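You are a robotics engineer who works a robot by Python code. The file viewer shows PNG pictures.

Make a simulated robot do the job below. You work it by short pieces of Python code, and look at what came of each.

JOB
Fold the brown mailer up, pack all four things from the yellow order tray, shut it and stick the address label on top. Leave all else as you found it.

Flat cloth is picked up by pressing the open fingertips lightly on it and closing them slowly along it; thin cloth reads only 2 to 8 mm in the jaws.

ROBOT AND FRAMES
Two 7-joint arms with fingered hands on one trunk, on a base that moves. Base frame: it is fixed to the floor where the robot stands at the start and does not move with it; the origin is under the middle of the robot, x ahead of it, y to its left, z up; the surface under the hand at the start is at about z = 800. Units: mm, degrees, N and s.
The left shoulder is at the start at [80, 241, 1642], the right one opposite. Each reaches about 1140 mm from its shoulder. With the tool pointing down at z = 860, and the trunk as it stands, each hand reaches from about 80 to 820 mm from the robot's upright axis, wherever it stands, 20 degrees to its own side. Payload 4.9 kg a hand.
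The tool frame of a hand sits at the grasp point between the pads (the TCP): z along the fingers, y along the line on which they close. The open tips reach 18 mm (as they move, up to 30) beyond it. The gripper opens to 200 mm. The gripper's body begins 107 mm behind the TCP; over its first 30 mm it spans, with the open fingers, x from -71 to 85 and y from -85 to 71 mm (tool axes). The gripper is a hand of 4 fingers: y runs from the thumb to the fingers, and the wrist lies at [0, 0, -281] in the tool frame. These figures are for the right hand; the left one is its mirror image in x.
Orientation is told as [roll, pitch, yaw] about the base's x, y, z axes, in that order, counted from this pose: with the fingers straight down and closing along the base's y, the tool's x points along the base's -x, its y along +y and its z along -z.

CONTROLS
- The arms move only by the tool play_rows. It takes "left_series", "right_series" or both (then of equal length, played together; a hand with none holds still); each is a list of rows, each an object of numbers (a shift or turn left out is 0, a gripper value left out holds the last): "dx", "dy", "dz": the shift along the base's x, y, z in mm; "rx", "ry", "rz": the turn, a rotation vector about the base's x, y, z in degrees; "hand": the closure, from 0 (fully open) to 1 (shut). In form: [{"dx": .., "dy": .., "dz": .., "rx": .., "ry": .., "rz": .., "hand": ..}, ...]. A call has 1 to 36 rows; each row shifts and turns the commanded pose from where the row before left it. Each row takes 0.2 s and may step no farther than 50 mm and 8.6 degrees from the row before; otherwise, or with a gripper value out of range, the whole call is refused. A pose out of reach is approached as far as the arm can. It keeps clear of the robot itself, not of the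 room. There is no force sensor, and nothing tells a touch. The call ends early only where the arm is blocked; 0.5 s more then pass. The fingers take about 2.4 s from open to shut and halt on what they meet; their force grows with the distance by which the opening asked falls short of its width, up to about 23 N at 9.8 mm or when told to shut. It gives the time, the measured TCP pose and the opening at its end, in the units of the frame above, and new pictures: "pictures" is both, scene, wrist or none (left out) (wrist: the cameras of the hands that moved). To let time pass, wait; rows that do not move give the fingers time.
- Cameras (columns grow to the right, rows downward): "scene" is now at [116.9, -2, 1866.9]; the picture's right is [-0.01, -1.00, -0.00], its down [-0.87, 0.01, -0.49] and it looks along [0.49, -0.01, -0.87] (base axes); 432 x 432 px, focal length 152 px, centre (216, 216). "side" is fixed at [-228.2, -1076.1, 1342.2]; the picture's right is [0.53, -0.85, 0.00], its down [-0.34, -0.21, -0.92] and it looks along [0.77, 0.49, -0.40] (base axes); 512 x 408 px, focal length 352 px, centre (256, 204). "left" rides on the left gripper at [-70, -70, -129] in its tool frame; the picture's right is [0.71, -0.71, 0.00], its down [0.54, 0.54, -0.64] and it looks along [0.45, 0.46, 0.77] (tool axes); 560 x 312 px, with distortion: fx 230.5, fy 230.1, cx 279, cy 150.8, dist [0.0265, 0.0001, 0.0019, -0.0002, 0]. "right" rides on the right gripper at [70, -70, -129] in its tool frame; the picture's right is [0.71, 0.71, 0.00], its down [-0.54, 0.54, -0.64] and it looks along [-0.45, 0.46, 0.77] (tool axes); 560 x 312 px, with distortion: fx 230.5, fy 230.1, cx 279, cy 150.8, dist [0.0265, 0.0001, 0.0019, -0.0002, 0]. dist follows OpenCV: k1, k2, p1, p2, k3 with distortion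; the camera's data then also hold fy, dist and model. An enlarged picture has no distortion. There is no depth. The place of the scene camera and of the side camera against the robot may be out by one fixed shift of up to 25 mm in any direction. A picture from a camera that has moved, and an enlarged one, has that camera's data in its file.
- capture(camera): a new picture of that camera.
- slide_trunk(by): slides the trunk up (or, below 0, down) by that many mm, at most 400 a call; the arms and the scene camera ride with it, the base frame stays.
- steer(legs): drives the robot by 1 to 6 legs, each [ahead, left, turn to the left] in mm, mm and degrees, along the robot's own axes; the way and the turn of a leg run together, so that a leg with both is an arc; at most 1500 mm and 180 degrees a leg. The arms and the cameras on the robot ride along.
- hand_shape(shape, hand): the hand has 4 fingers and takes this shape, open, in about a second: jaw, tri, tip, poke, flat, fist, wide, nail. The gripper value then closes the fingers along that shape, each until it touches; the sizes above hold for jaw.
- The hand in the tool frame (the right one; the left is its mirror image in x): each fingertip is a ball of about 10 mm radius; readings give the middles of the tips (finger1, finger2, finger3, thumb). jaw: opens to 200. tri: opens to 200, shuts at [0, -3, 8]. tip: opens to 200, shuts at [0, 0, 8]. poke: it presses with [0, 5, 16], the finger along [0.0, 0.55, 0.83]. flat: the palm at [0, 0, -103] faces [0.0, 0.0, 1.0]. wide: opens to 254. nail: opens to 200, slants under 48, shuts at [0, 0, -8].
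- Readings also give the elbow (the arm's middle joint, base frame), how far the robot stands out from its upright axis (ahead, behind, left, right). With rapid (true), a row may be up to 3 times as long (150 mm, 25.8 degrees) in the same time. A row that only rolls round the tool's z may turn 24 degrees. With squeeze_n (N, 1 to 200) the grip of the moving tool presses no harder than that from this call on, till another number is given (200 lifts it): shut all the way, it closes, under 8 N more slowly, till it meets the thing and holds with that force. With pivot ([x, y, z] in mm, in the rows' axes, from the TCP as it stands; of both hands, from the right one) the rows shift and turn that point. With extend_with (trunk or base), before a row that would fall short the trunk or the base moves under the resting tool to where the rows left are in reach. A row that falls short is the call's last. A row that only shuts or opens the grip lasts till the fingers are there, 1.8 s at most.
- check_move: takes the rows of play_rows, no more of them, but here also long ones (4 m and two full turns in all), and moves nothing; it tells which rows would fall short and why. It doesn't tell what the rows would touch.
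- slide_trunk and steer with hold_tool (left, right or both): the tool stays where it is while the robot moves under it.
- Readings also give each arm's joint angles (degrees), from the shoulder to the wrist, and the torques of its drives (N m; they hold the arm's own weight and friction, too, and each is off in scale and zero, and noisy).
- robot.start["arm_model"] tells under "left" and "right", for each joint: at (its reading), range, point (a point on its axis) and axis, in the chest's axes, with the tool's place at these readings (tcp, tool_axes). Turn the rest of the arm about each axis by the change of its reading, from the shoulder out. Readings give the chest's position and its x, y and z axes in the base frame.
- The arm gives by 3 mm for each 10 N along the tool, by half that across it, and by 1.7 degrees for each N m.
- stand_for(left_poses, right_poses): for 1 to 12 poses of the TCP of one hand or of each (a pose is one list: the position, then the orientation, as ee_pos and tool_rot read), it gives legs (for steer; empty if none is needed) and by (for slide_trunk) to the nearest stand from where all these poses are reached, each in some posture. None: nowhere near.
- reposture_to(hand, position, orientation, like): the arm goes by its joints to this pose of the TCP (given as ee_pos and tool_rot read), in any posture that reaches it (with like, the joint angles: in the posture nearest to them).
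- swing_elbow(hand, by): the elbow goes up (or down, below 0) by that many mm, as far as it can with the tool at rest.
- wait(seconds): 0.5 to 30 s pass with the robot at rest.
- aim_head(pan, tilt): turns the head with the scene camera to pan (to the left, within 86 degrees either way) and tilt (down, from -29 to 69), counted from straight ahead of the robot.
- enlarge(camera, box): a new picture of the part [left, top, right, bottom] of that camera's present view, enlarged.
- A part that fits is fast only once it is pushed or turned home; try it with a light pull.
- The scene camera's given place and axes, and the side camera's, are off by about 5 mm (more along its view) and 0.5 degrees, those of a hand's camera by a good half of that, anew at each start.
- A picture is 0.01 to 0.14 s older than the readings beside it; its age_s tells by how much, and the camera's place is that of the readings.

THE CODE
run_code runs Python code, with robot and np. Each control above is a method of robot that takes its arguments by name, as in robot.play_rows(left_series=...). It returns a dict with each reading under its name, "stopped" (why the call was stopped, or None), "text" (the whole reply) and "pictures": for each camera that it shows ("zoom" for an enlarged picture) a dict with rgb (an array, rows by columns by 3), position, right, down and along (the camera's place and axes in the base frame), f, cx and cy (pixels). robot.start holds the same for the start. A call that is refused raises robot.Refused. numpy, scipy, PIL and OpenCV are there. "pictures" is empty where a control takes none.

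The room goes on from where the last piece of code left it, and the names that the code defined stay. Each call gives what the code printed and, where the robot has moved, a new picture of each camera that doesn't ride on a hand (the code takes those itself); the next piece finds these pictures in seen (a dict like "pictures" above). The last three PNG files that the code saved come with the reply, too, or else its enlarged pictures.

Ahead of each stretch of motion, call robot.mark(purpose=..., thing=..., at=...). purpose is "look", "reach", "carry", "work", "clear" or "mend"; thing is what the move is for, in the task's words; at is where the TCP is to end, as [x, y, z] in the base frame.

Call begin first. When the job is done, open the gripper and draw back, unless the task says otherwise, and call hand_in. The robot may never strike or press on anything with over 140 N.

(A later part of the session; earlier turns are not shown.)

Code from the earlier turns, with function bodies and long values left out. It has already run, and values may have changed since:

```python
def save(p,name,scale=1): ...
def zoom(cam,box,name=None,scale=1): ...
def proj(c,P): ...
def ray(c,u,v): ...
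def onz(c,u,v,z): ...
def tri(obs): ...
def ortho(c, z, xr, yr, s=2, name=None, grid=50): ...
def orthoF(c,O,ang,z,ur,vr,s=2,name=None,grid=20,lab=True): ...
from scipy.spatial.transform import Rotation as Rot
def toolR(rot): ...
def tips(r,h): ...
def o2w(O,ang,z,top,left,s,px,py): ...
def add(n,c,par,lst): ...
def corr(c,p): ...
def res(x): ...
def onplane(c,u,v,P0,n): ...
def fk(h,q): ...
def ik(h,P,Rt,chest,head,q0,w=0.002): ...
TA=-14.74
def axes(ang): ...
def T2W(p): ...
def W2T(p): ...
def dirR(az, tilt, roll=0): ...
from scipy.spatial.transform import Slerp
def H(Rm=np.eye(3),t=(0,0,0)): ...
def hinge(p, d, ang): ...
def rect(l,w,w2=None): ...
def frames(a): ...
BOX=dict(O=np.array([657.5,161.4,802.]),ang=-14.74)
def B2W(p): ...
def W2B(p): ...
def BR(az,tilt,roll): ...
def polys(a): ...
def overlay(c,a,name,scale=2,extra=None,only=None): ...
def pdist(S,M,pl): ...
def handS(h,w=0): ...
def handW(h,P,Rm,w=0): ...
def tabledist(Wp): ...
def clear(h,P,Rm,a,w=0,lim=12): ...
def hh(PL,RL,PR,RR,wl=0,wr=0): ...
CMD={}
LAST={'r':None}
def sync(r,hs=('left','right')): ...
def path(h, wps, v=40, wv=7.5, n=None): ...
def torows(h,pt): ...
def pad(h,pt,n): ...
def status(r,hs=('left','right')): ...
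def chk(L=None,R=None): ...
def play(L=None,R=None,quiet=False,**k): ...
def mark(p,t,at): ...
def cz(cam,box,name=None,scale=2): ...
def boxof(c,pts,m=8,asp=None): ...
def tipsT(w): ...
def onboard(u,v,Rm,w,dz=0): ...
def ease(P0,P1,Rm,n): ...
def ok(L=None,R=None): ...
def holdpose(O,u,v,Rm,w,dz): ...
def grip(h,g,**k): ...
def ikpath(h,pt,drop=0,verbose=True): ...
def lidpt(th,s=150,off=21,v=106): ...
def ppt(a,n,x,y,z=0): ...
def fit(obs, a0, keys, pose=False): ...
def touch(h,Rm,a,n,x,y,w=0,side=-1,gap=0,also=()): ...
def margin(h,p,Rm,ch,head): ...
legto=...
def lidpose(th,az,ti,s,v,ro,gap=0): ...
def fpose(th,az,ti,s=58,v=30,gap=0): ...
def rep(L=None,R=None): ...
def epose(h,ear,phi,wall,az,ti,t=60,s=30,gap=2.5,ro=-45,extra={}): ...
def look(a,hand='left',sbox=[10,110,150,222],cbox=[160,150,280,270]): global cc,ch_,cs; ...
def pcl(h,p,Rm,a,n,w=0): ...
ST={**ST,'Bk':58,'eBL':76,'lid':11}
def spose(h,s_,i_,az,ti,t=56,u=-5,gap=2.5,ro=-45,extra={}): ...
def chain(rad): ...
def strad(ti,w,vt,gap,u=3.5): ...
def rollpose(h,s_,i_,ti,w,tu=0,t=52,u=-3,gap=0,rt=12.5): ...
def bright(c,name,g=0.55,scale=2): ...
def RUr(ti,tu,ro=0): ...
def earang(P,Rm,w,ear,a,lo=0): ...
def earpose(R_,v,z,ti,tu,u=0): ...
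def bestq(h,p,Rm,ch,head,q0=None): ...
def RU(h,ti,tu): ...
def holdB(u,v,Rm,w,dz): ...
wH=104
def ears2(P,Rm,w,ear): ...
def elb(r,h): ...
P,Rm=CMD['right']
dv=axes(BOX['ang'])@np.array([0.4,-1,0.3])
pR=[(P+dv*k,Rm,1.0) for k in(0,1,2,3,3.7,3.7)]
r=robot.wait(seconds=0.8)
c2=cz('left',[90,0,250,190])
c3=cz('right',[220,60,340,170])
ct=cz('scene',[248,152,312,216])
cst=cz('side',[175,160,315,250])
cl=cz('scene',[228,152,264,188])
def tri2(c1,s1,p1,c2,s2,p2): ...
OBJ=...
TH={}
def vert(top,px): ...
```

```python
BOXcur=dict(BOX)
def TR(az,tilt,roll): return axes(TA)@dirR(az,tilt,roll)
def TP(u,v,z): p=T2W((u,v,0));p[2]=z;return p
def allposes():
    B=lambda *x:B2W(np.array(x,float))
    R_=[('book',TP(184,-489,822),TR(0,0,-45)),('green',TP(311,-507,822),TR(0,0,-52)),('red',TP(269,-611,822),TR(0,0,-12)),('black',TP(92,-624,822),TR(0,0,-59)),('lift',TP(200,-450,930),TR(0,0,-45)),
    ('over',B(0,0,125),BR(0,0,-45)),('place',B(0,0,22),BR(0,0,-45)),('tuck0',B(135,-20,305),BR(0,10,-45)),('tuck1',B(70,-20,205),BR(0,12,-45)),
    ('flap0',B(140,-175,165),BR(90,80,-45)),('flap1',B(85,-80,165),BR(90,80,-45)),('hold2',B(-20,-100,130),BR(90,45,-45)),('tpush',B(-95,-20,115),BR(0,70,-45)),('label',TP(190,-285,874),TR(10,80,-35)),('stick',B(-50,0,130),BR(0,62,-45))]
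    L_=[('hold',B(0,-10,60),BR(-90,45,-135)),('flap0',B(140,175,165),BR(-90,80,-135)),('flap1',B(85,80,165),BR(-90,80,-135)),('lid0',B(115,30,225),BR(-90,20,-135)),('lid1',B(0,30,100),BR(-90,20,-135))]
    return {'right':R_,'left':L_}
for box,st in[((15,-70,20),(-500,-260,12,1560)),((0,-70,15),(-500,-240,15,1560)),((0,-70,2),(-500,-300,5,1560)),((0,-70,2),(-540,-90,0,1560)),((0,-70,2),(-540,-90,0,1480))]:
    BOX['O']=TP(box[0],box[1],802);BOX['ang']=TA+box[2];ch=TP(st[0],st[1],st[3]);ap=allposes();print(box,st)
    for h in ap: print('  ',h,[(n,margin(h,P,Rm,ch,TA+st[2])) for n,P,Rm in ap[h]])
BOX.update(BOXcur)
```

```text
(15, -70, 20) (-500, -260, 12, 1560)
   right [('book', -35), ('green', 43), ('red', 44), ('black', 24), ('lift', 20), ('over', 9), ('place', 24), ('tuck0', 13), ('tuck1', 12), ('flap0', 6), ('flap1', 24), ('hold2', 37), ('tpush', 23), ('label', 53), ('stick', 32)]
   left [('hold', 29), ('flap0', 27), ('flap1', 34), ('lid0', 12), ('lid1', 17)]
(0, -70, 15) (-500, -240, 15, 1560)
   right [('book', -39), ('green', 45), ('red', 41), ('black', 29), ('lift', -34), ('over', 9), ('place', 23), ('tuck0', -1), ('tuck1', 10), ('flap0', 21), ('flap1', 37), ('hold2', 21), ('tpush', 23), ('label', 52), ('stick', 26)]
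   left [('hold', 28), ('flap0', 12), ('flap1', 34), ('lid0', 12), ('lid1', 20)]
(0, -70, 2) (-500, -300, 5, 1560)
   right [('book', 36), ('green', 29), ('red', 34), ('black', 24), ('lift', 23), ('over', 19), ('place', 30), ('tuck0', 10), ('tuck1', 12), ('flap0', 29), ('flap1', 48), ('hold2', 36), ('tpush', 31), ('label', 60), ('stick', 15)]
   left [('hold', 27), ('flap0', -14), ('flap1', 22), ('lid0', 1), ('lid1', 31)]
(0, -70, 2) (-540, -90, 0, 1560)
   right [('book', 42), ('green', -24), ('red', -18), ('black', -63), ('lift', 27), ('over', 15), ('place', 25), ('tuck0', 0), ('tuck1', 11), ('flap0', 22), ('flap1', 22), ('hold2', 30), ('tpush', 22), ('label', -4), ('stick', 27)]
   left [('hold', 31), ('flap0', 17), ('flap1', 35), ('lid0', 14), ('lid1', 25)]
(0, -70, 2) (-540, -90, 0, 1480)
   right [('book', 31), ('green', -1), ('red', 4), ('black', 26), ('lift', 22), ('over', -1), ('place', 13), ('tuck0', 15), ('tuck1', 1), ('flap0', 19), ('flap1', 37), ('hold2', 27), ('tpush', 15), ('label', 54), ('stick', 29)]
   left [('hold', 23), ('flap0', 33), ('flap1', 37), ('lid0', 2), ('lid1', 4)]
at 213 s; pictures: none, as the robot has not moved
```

```python
x,y,hd=LAST['r']['robot x, y, heading']
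def RF(a_,l_,z):
    x,y,hd=LAST['r']['robot x, y, heading'];return np.r_[[x,y]+axes(hd)[:2,:2]@np.array([a_,l_],float),z]
Pl,Rl=CMD['left'];bl=W2B(Pl)
Rpark=axes(hd+6)@dirR(-80,40,-125)
pL=path('left',[(B2W(bl+[-1,2,22]),Rl,None,14),(B2W(bl+[-4,14,105]),Rl,None,32),(B2W(bl+[-50,70,135]),Rl,1-80/200,40),(RF(470,330,950),Rpark,1-80/200,45)])
for p,Rm,_ in pL: print(W2B(p).round(),clear('left',p,Rm,ST,wH,lim=15))
Pr,Rr=CMD['right'];br=W2B(Pr);ang0=BOX['ang']
BOX['O']=TP(10,-70,802);BOX['ang']=TA+16
Pt=B2W(br);Rt=axes(BOX['ang']-ang0+1.5)@Rr
pR=[(Pr,Rr,None)]*6;s=np.linspace(0,1,14)[1:];s=0.4*s+0.6*(3*s*s-2*s**3);SL=Slerp([0,1],Rot.from_matrix(np.array([Rr,Rt])))
pR+=[(Pr+(Pt-Pr)*k,SL(k).as_matrix(),None) for k in s]
print(len(pL),len(pR),ok(L=pL,R=pR),W2T(Pt).round())
mark('carry','the mailer',Pt)
r=play(L=pL,R=pR);print(elb(r,'left'),elb(r,'right'))
ST.update(lid=4,Bk=88,F=88)
look(ST,'right',[50,90,230,234],[160,135,270,245])
```

```text
[-4. 22. 39.] base/tip:5 F/fing:10 Bk/fing:14 eBL/fing:13 eFL/fing:10 sL/fing:13 tL/fing:6 iL/fing:5 table/0:8
[-5. 24. 57.] F/fing:10 eBL/fing:12 eFL/fing:9 sL/fing:12 tL/fing:4 iL/fing:4
[-5. 27. 88.] 
[ -7.  32. 122.] 
[-14.  45. 143.] 
[-39.  76. 160.] 
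[-65. 102. 163.] 
[-93. 123. 162.] 
[-124.  141.  161.] 
[-158.  156.  159.] 
[-195.  168.  155.] 
[-235.  178.  148.] 
12 19 True [  47. -192.  832.]
left B [-240.8  346.8  149.1] err [-0.1  2.7  1.1] rot 0.2 w 80.9 q [95.0, 80.1, -120.5, 119.9, 102.6, -44.4, -18.8] tq [0.99, 15.7, 17.24, 4.91, 1.18, 0.67, 0.3] 
   tips [[-50.2, -0.3, 7.3], [0.1, 50.3, 7.9], [50.4, -0.5, 8.5], [0.1, -50.5, 8.0]]
right B [   1.5 -128.    30.7] err [-0.5 -0.1  0.4] rot 0.4 w 34.7 q [22.6, 41.8, -61.5, 73.8, 32.6, -88.5, -19.2] tq [-1.17, 30.24, 6.32, 11.06, 0.25, 0.15, -0.16] 
   tips [[24.0, -1.7, 0.9], [0.2, 21.5, 1.0], [-9.8, -1.4, 0.9], [-0.2, -12.2, 2.3]]
t 221.8 stopped None
[  77.  674. 1328.] [ 382. -335. 1107.]
at 222 s; pictures: scene, side, a.png, b.png, c.png
```

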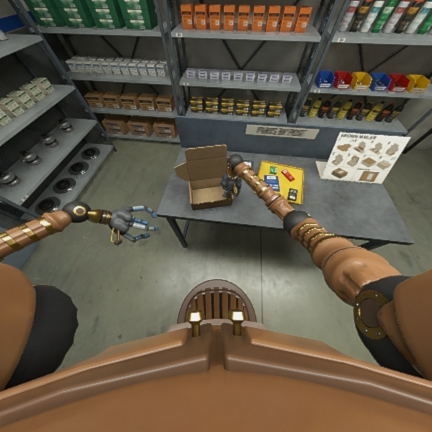

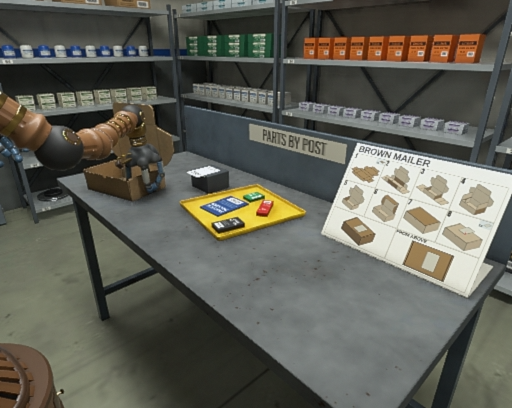

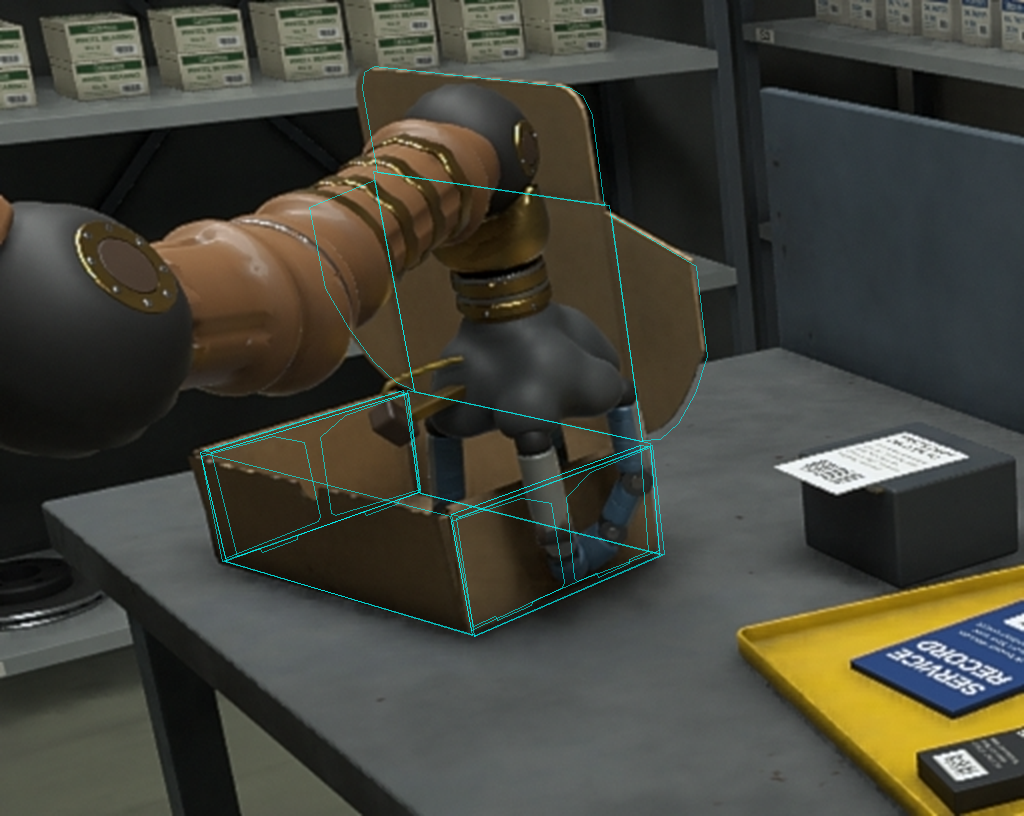

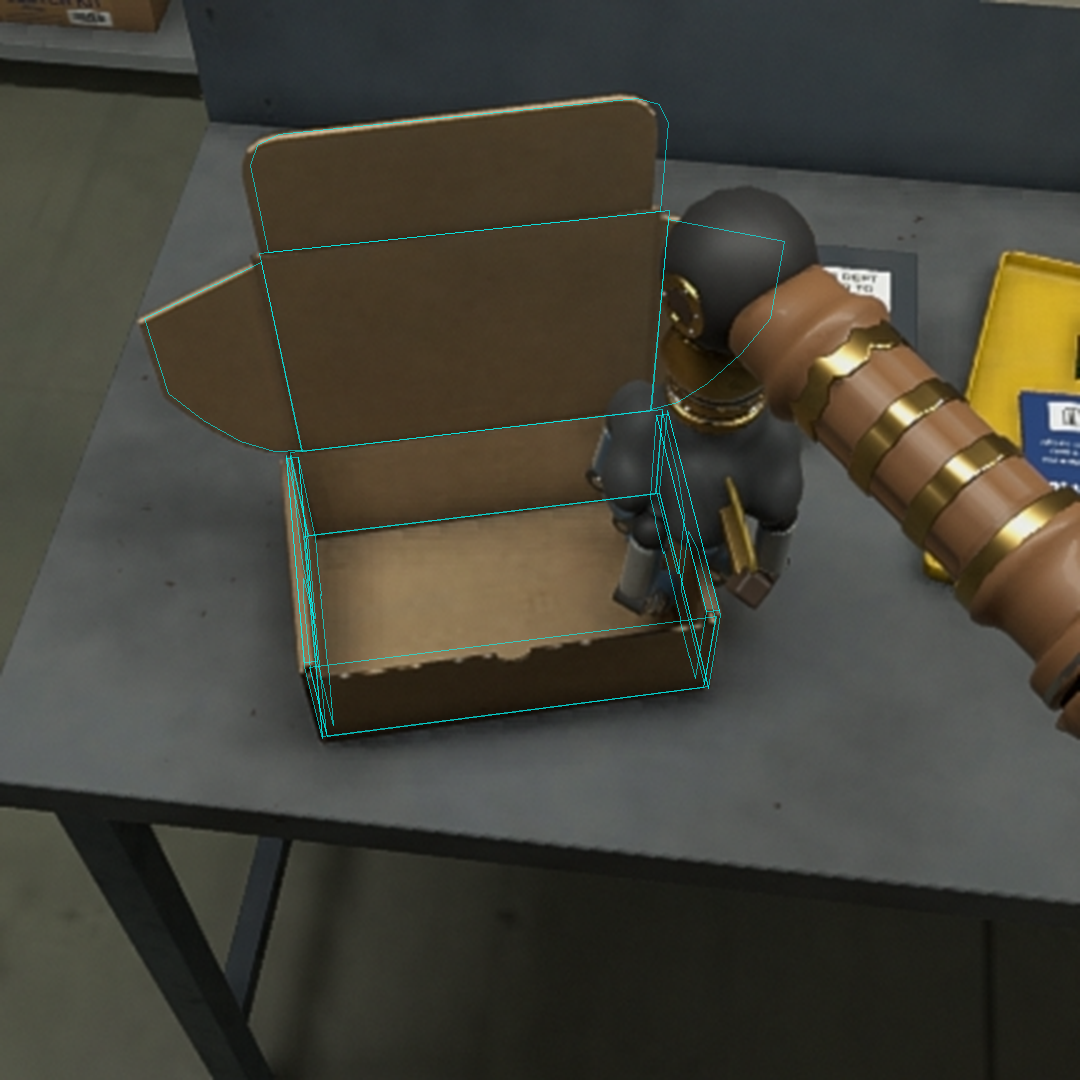

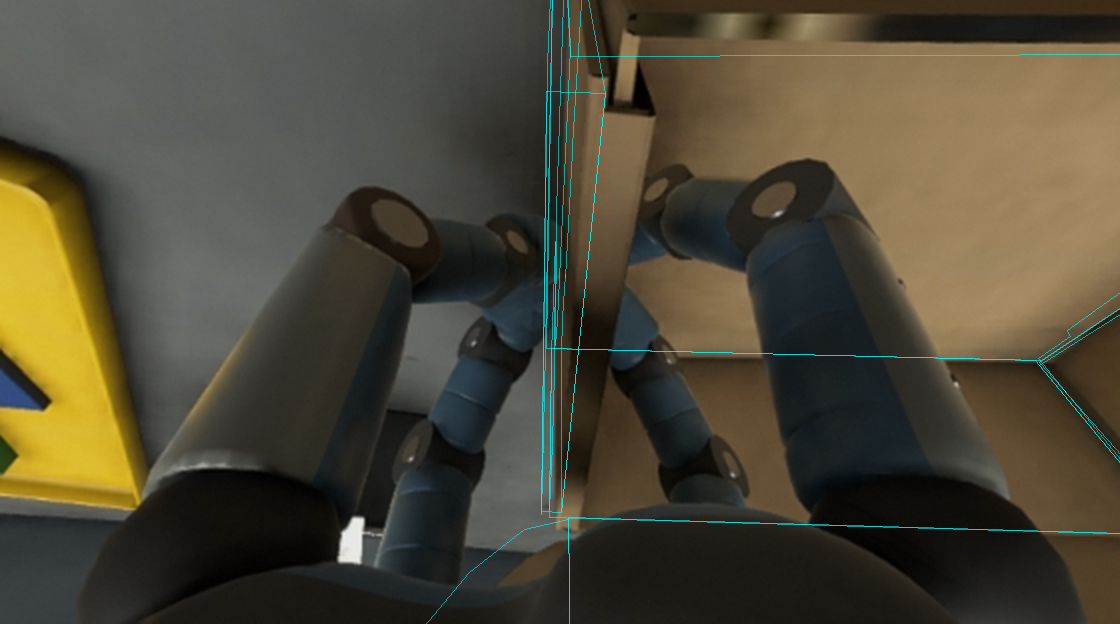

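```python
mark('work','right inner wall of the mailer',CMD['right'][0])
r=grip('right',round(1-52/254,3))
cs=cz('side',[70,140,190,215]);overlay(cs,None,'a.png',2)
cc=cz('scene',[180,170,250,220]);overlay(cc,None,'b.png',2.5)
ch_=robot.capture(camera='right')['pictures']['right'];overlay(ch_,None,'c.png',2)
```

```text
right B [   1.5 -128.    30.9] err [-0.5 -0.1  0.6] rot 0.4 w 53.7 q [22.6, 41.9, -61.5, 73.7, 32.5, -88.6, -19.1] tq [-0.88, 30.16, 5.61, 10.69, 0.36, 0.23, -0.14] 
   tips [[39.8, -0.4, 8.2], [-0.2, 37.5, 8.1], [-35.5, 0.0, 7.9], [0.0, -35.1, 7.5]]
t 223.3 stopped None
at 223 s; pictures: scene, side, a.png, b.png, c.png
```

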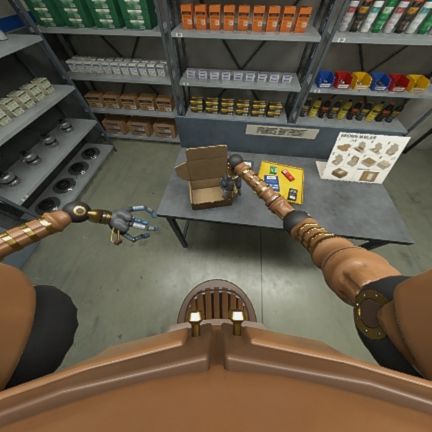

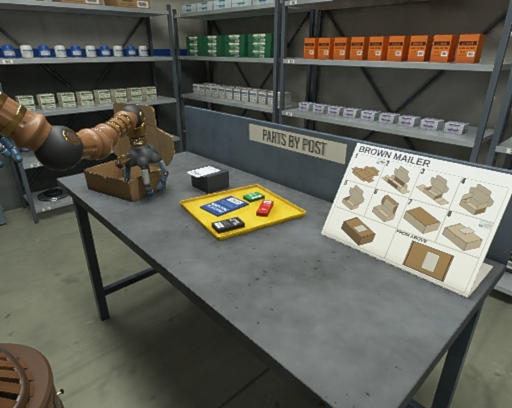

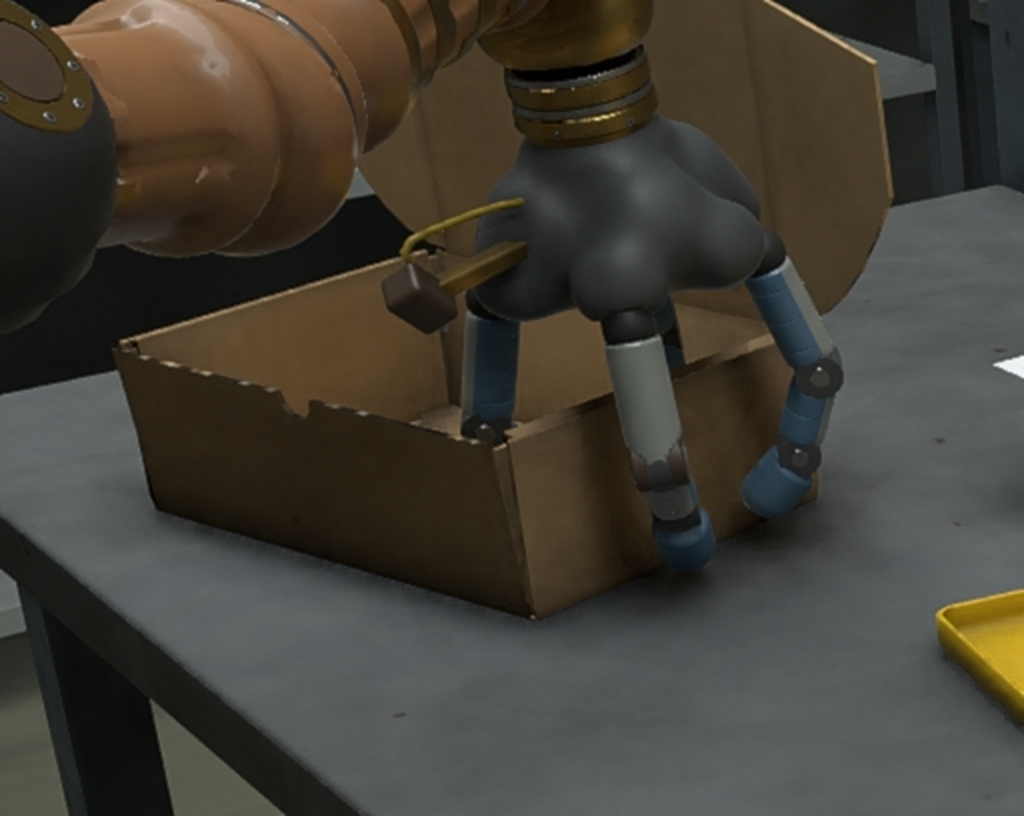

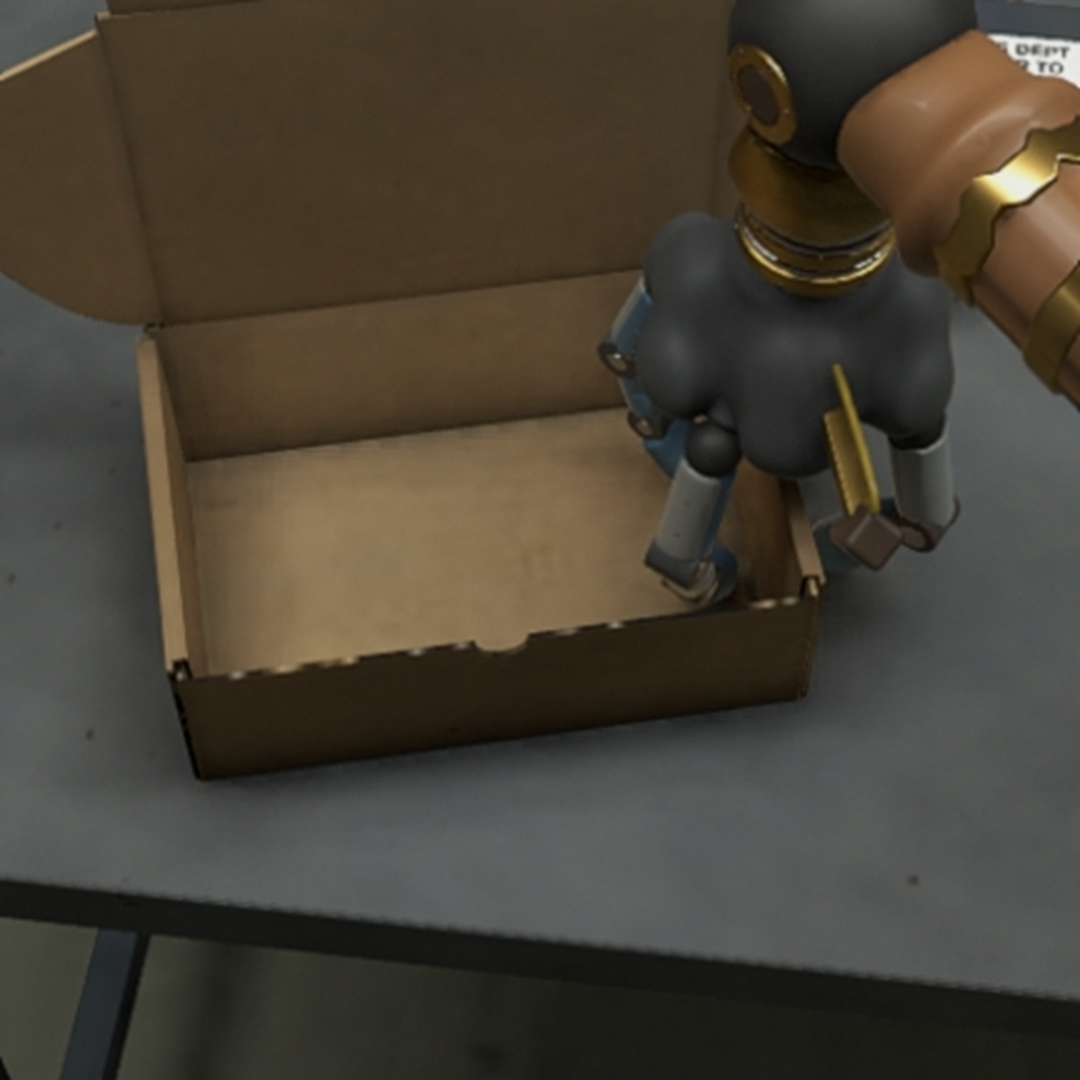

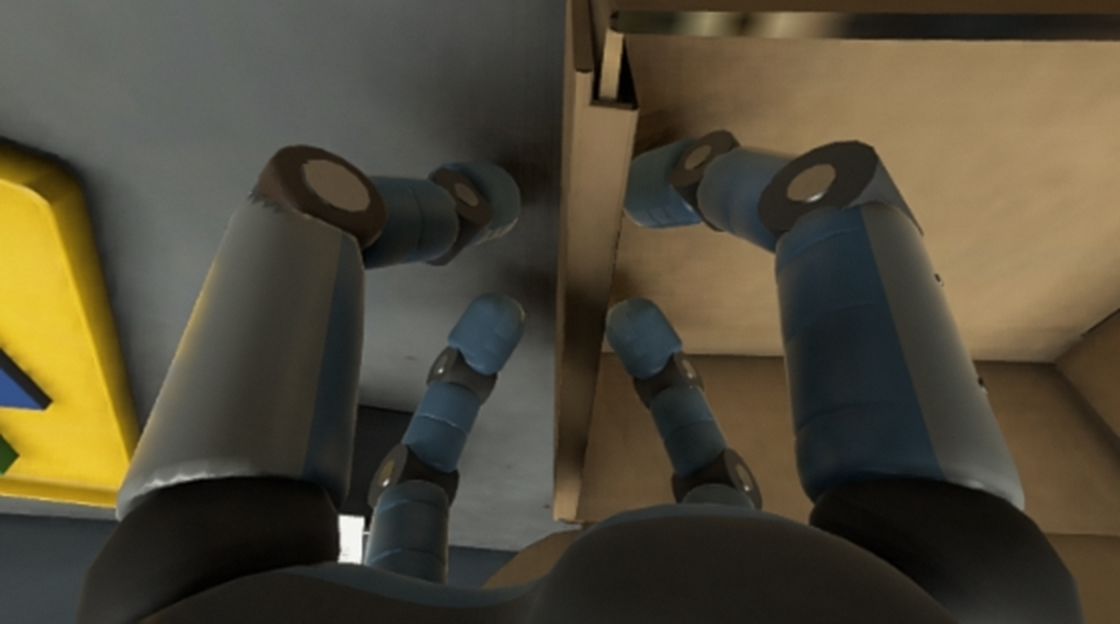

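```python
obs=[(cs,2,(535,618),'base',(-88,-132.5,-1.5)),(cs,2,(157,508),'base',(-88,132.5,-1.5)),(cs,2,(817,497),'base',(88,-132.5,-1.5)),(cs,2,(113,349),'F',(84,-128)),(cs,2,(497,447),'F',(84,128)),
(cc,2.5,(197,779),'base',(-88,132.5,-1.5)),(cc,2.5,(806,698),'base',(-88,-132.5,-1.5)),(cc,2.5,(187,462),'base',(85,123,1.5)),(cc,2.5,(180,680),'F',(84,-128)),(cc,2.5,(811,598),'F',(84,128)),(cc,2.5,(148,328),'Bk',(83.5,128)),(cc,2.5,(99,16),'lid',(169.5,120)),(cs,2,(876,61),'dR',(74,136.5))]
a=fit(obs,ST,['F','Bk','lid'],pose=True);ST.update(a)
for px in[(612,108),(567,520)]:
    o,d=ray(ch_,px[0]/2,px[1]/2);print(W2B(o+d*(885-o[2])/d[2]).round(1))
print(W2B(CMD['right'][0]).round(1))
```

```text
{'F': 84.6, 'Bk': 87.3, 'lid': 4.4} res [3.4 1.6 4.  1.2 2.2 1.7 1.1 1.8 1.1 3.1 1.3 1.2 1. ] ('T', array([  8. , -69.5, 802. ]), np.float64(16.14))
[ -81.7 -122.8   83. ]
[  91.4 -121.9   83. ]
[   3.4 -129.    30.3]
at 223 s; pictures: none, as the robot has not moved
```

```python
ER=axes(BOX['ang'])@np.array([-0.5,-0.1,0.6]);Rp=RU('right',0,10);Pup=B2W(np.array([6,-123,118.]))-ER
pR=path('right',[(Pup,Rp)],n=4);pR[-1]=(pR[-1][0],pR[-1][1],1.0)
pR+=[(Pup+[0,0,dz],Rp,1.0) for dz in(1,0,-5,-11,-16,-20,-22.5,-24)]
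print(clear('right',Pup+ER,Rp,ST,52,lim=20),ok(R=pR))
mark('work','right inner wall of the mailer',pR[-1][0])
r=play(R=pR);print(W2B(tips(r,'right')).round(1))
c3=cz('right',[220,0,340,140]);bright(c3,'c.png')
c2=cz('scene',[215,180,245,210]);bright(c2,'b.png')
```

```text
sR/tip:18 tR/tip:18 True
right B [   7.6 -122.6  100.8] err [1.1 0.3 7.4] rot 0.5 w 6.6 q [23.7, 43.6, -60.4, 81.8, 32.5, -94.6, -15.3] tq [-2.28, 19.84, 1.93, 4.34, 1.2, -0.47, -0.25] 
   tips [[11.9, -0.3, 9.2], [-0.2, 10.3, 8.2], [-12.5, -1.0, 9.4], [0.1, -13.5, 6.9]]
t 226.2 stopped None
[[   0.8 -114.5   90.2]
 [  16.4 -115.5   94. ]
 [  17.3 -132.2   93.1]
 [  -0.6 -132.2   92.4]]
at 226 s; pictures: scene, side, c.png, b.png
```

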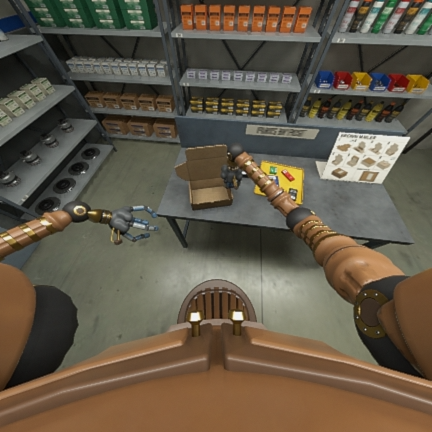

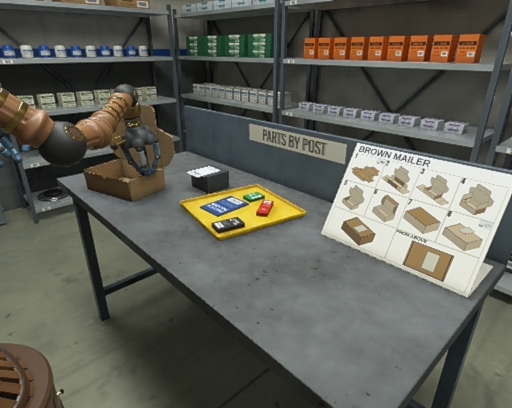

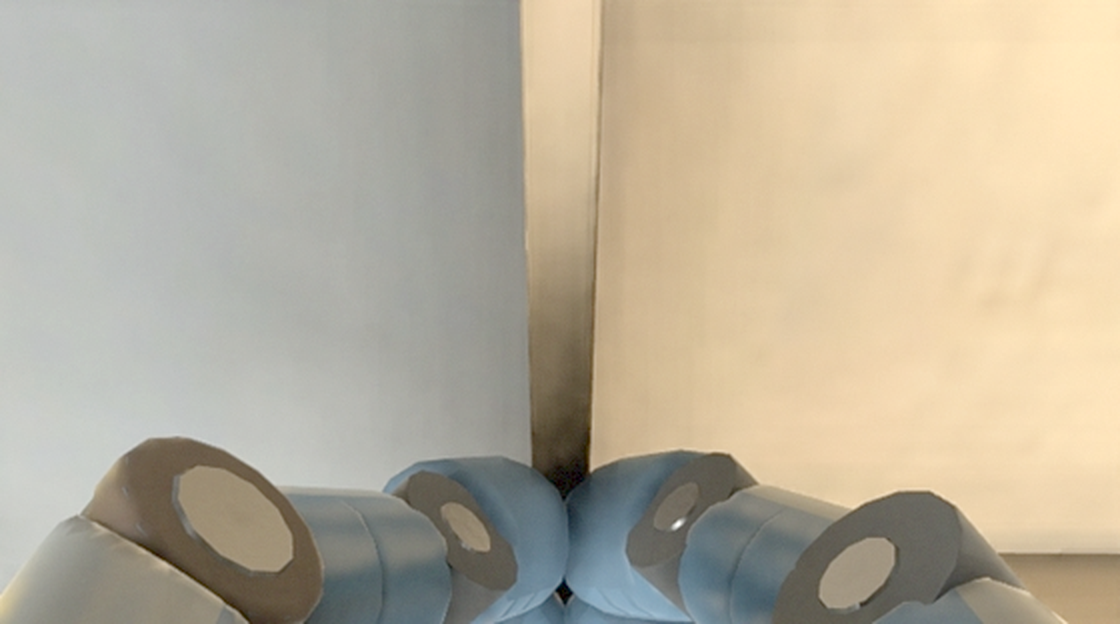

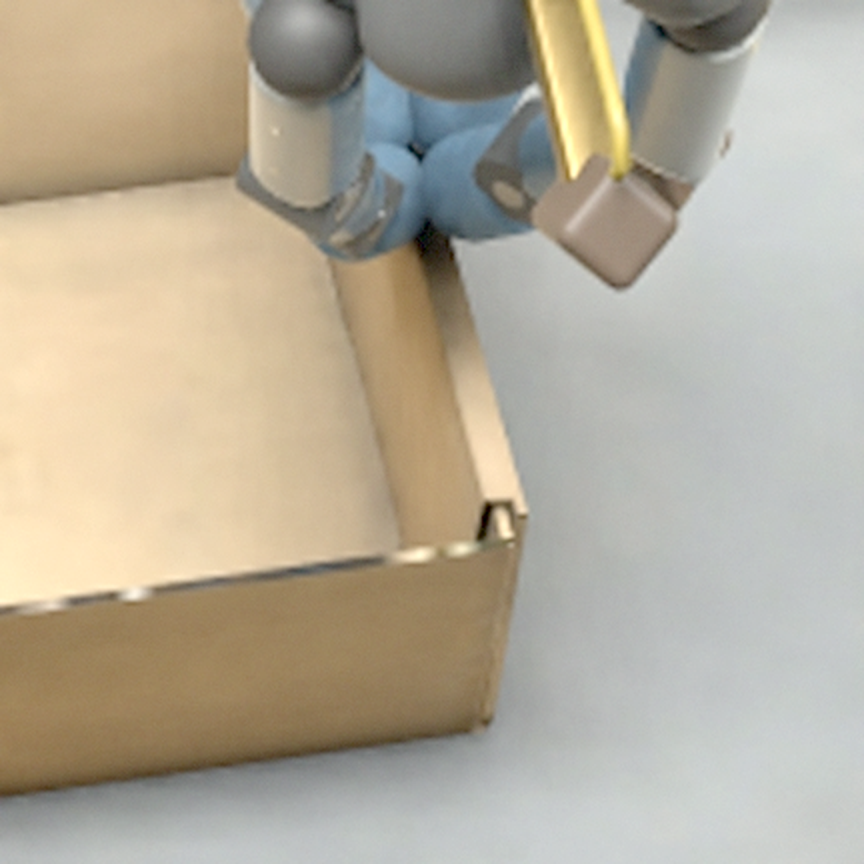

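```python
mark('clear','the mailer',CMD['right'][0]+[0,0,134])
r=robot.slide_trunk(by=134);sync(r);print(r['stopped'],r['chest position']);status(r)
hd=r['robot x, y, heading'][2]
# pose that ends above the booklet once the base has moved
dq=np.array([184.4+500-25,-488.9+255]);al=axes(10)[:2,:2].T@dq
Pp=RF(al[0],al[1],975);Rp=axes(hd-10)@dirR(0,0,46.2)
b=W2B(CMD['right'][0])
pR=path('right',[(B2W(b+[-60,-70,0]),None,None,45),(Pp,Rp,round(1-190/254,3),45)],wv=8)
s_=Slerp([0,1],Rot.from_matrix(np.array([CMD['right'][1],Rp])));n=max(len(pR),12)
pR=path('right',[(B2W(b+[-70,-70,0]),s_(0.3).as_matrix(),None),(Pp,Rp,round(1-190/254,3))],v=42,wv=8)
for p,Rm,_ in pR: print(W2B(p).round(),clear('right',p,Rm,ST,60,lim=30))
print(al,ok(R=pR),legto(-500,-255,10))
```

```text
None [-99.5, 153.2, 1558.0]
left B [-236.7  347.2  282.1] err [0. 0. 0.] rot 0.0 w 80.9 q [94.9, 80.3, -120.6, 119.9, 102.8, -44.3, -18.9] tq [1.99, 16.24, 17.24, 4.95, 1.06, 0.68, 0.39] 
   tips [[-50.2, -0.3, 7.3], [0.1, 50.3, 7.9], [50.4, -0.5, 8.5], [0.1, -50.5, 8.0]]
right B [   6.9 -123.6  227.1] err [0. 0. 0.] rot 0.0 w 7.0 q [24.0, 43.8, -61.4, 81.3, 33.3, -94.2, -15.1] tq [-0.7, 30.46, 6.54, 11.13, 0.33, 0.22, -0.05] 
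   tips [[11.1, 0.8, 10.8], [0.1, 9.1, 7.1], [-9.7, -1.1, 7.4], [-0.7, -11.3, 5.5]]
t 228.5 stopped None
[ -18. -147.  227.] 
[ -41. -171.  227.] 
[ -63. -194.  227.] 
[ -84. -216.  226.] 
[-104. -238.  222.] 
[-124. -260.  215.] 
[-143. -282.  207.] 
[-161. -303.  197.] 
[-178. -324.  186.] 
[-195. -344.  173.] 
[ 608.76592358 -344.85014178] True [223.00535448753467, -92.41597202193356, 1.8599999999999997]
at 229 s; pictures: scene, side
```

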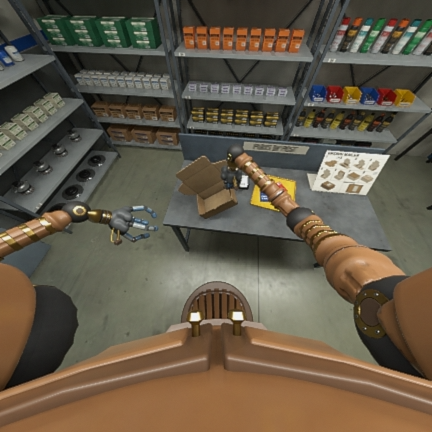

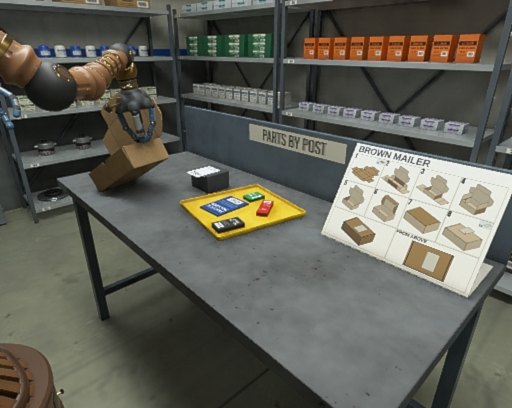

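```python
cs=cz('side',[70,70,210,200]);overlay(cs,None,'a.png',2.2)
cc=cz('scene',[168,140,258,230]);overlay(cc,None,'b.png',2.4)
ch_=robot.capture(camera='right')['pictures']['right'];overlay(ch_,None,'c.png',2)
```

```text
at 229 s; pictures: a.png, b.png, c.png
```

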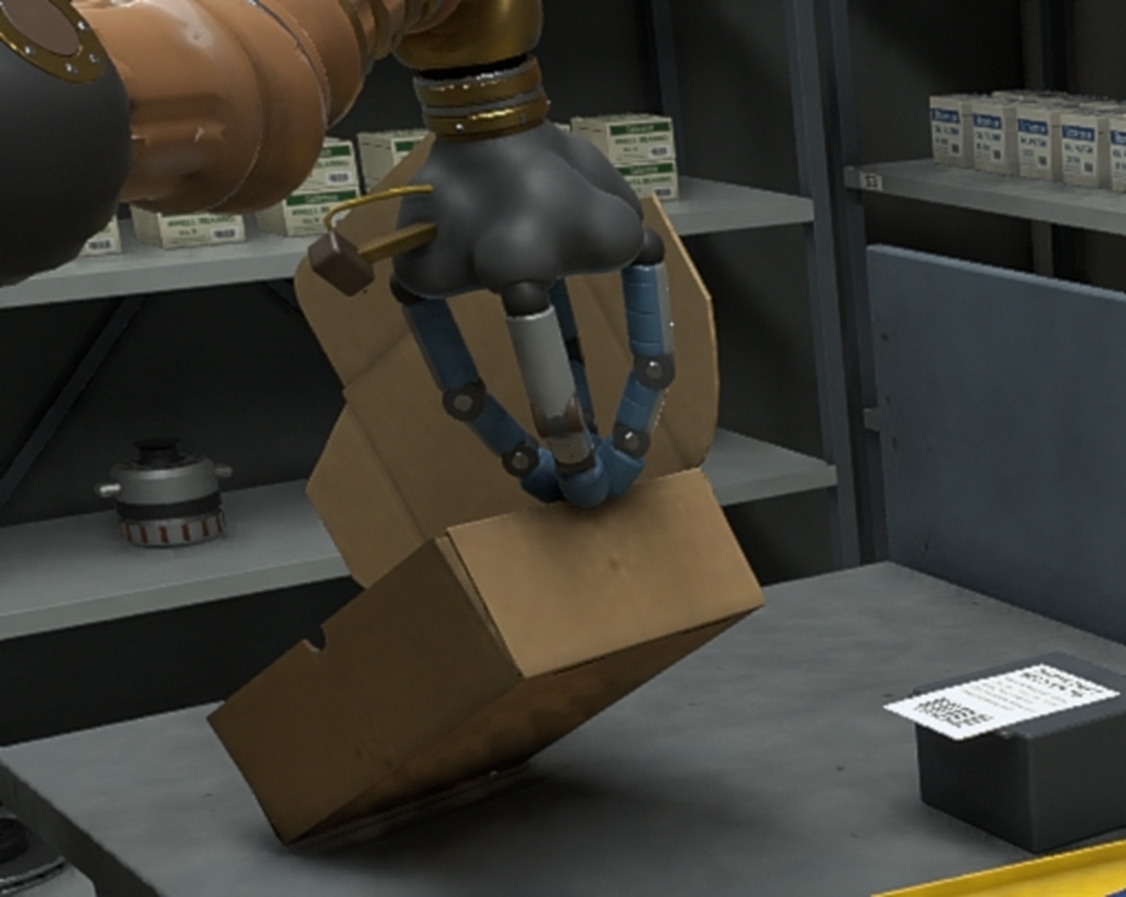

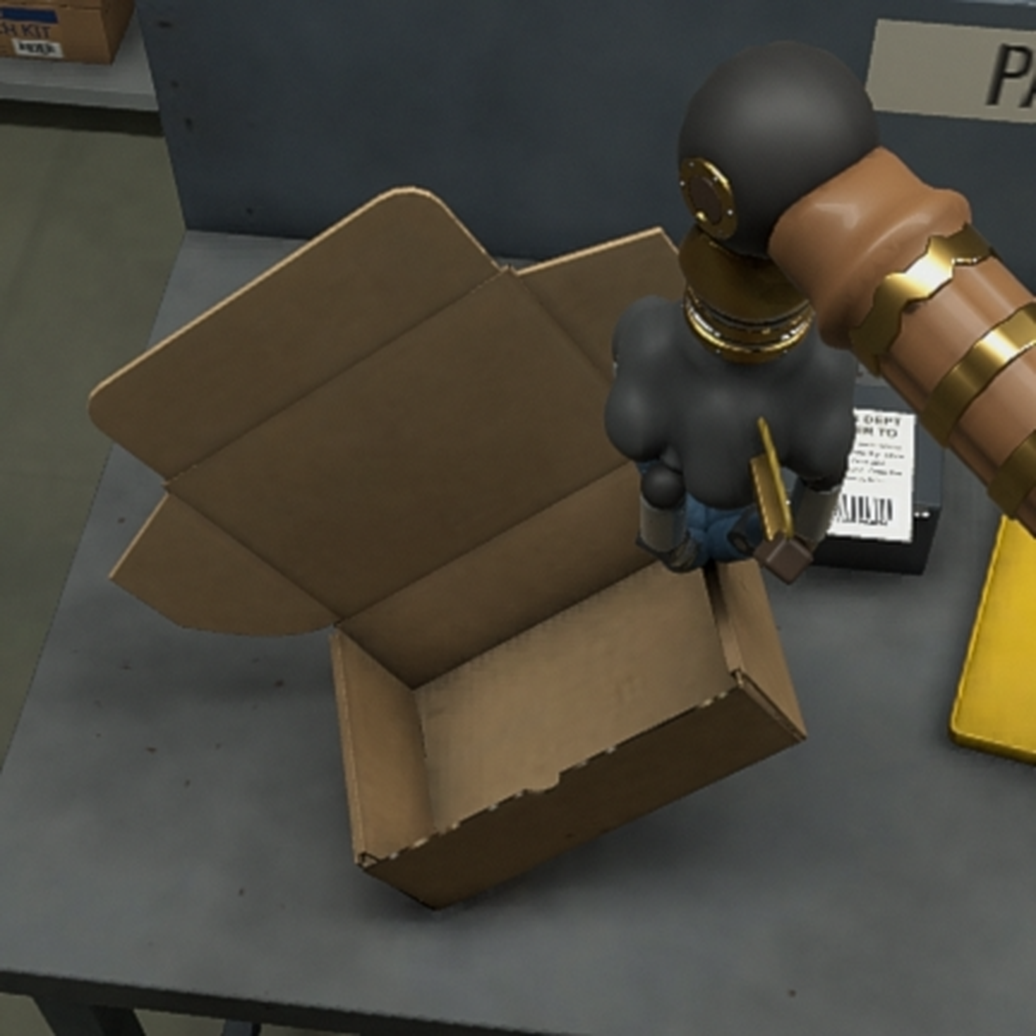

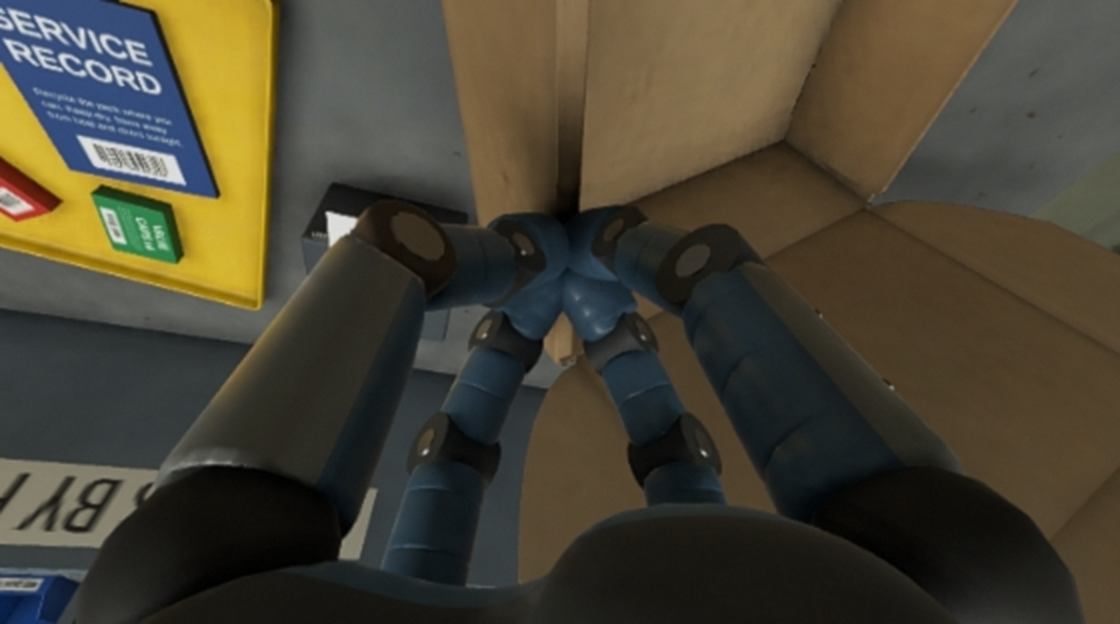

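```python
P,Rm=CMD['right'];Pd=P-[0,0,126.5]
s=np.linspace(0,1,15)[1:];s=0.25*s+0.75*(3*s*s-2*s**3)
pR=[(P+(Pd-P)*k,Rm,None) for k in s]
mark('mend','the mailer',Pd)
r=play(R=pR);r=grip('right',round(1-50/254,3))
look(ST,'right',[50,90,230,234],[160,150,270,260])
```

```text
right B [   6.1 -123.   101. ] err [-0.8  0.6  0.4] rot 0.3 w 0.2 q [21.2, 39.7, -63.1, 67.6, 30.2, -79.8, -18.3] tq [-0.81, 28.89, 5.23, 11.28, 0.21, 0.38, -0.12] 
   tips [[8.7, 0.4, 10.1], [0.2, 9.9, 9.7], [-8.8, 0.3, 10.8], [0.2, -10.4, 7.3]]
t 231.6 stopped None
right B [   6.1 -123.   101.5] err [-0.8  0.6  0.9] rot 0.2 w 52.0 q [21.2, 39.7, -63.1, 67.7, 30.2, -79.8, -18.3] tq [-0.32, 28.8, 5.33, 10.64, 0.17, 0.26, -0.12] 
   tips [[33.5, 0.0, 8.1], [0.4, 35.1, 7.5], [-35.4, 0.5, 8.2], [-0.1, -39.1, 9.3]]
t 233.1 stopped None
at 233 s; pictures: scene, side, a.png, b.png, c.png
```

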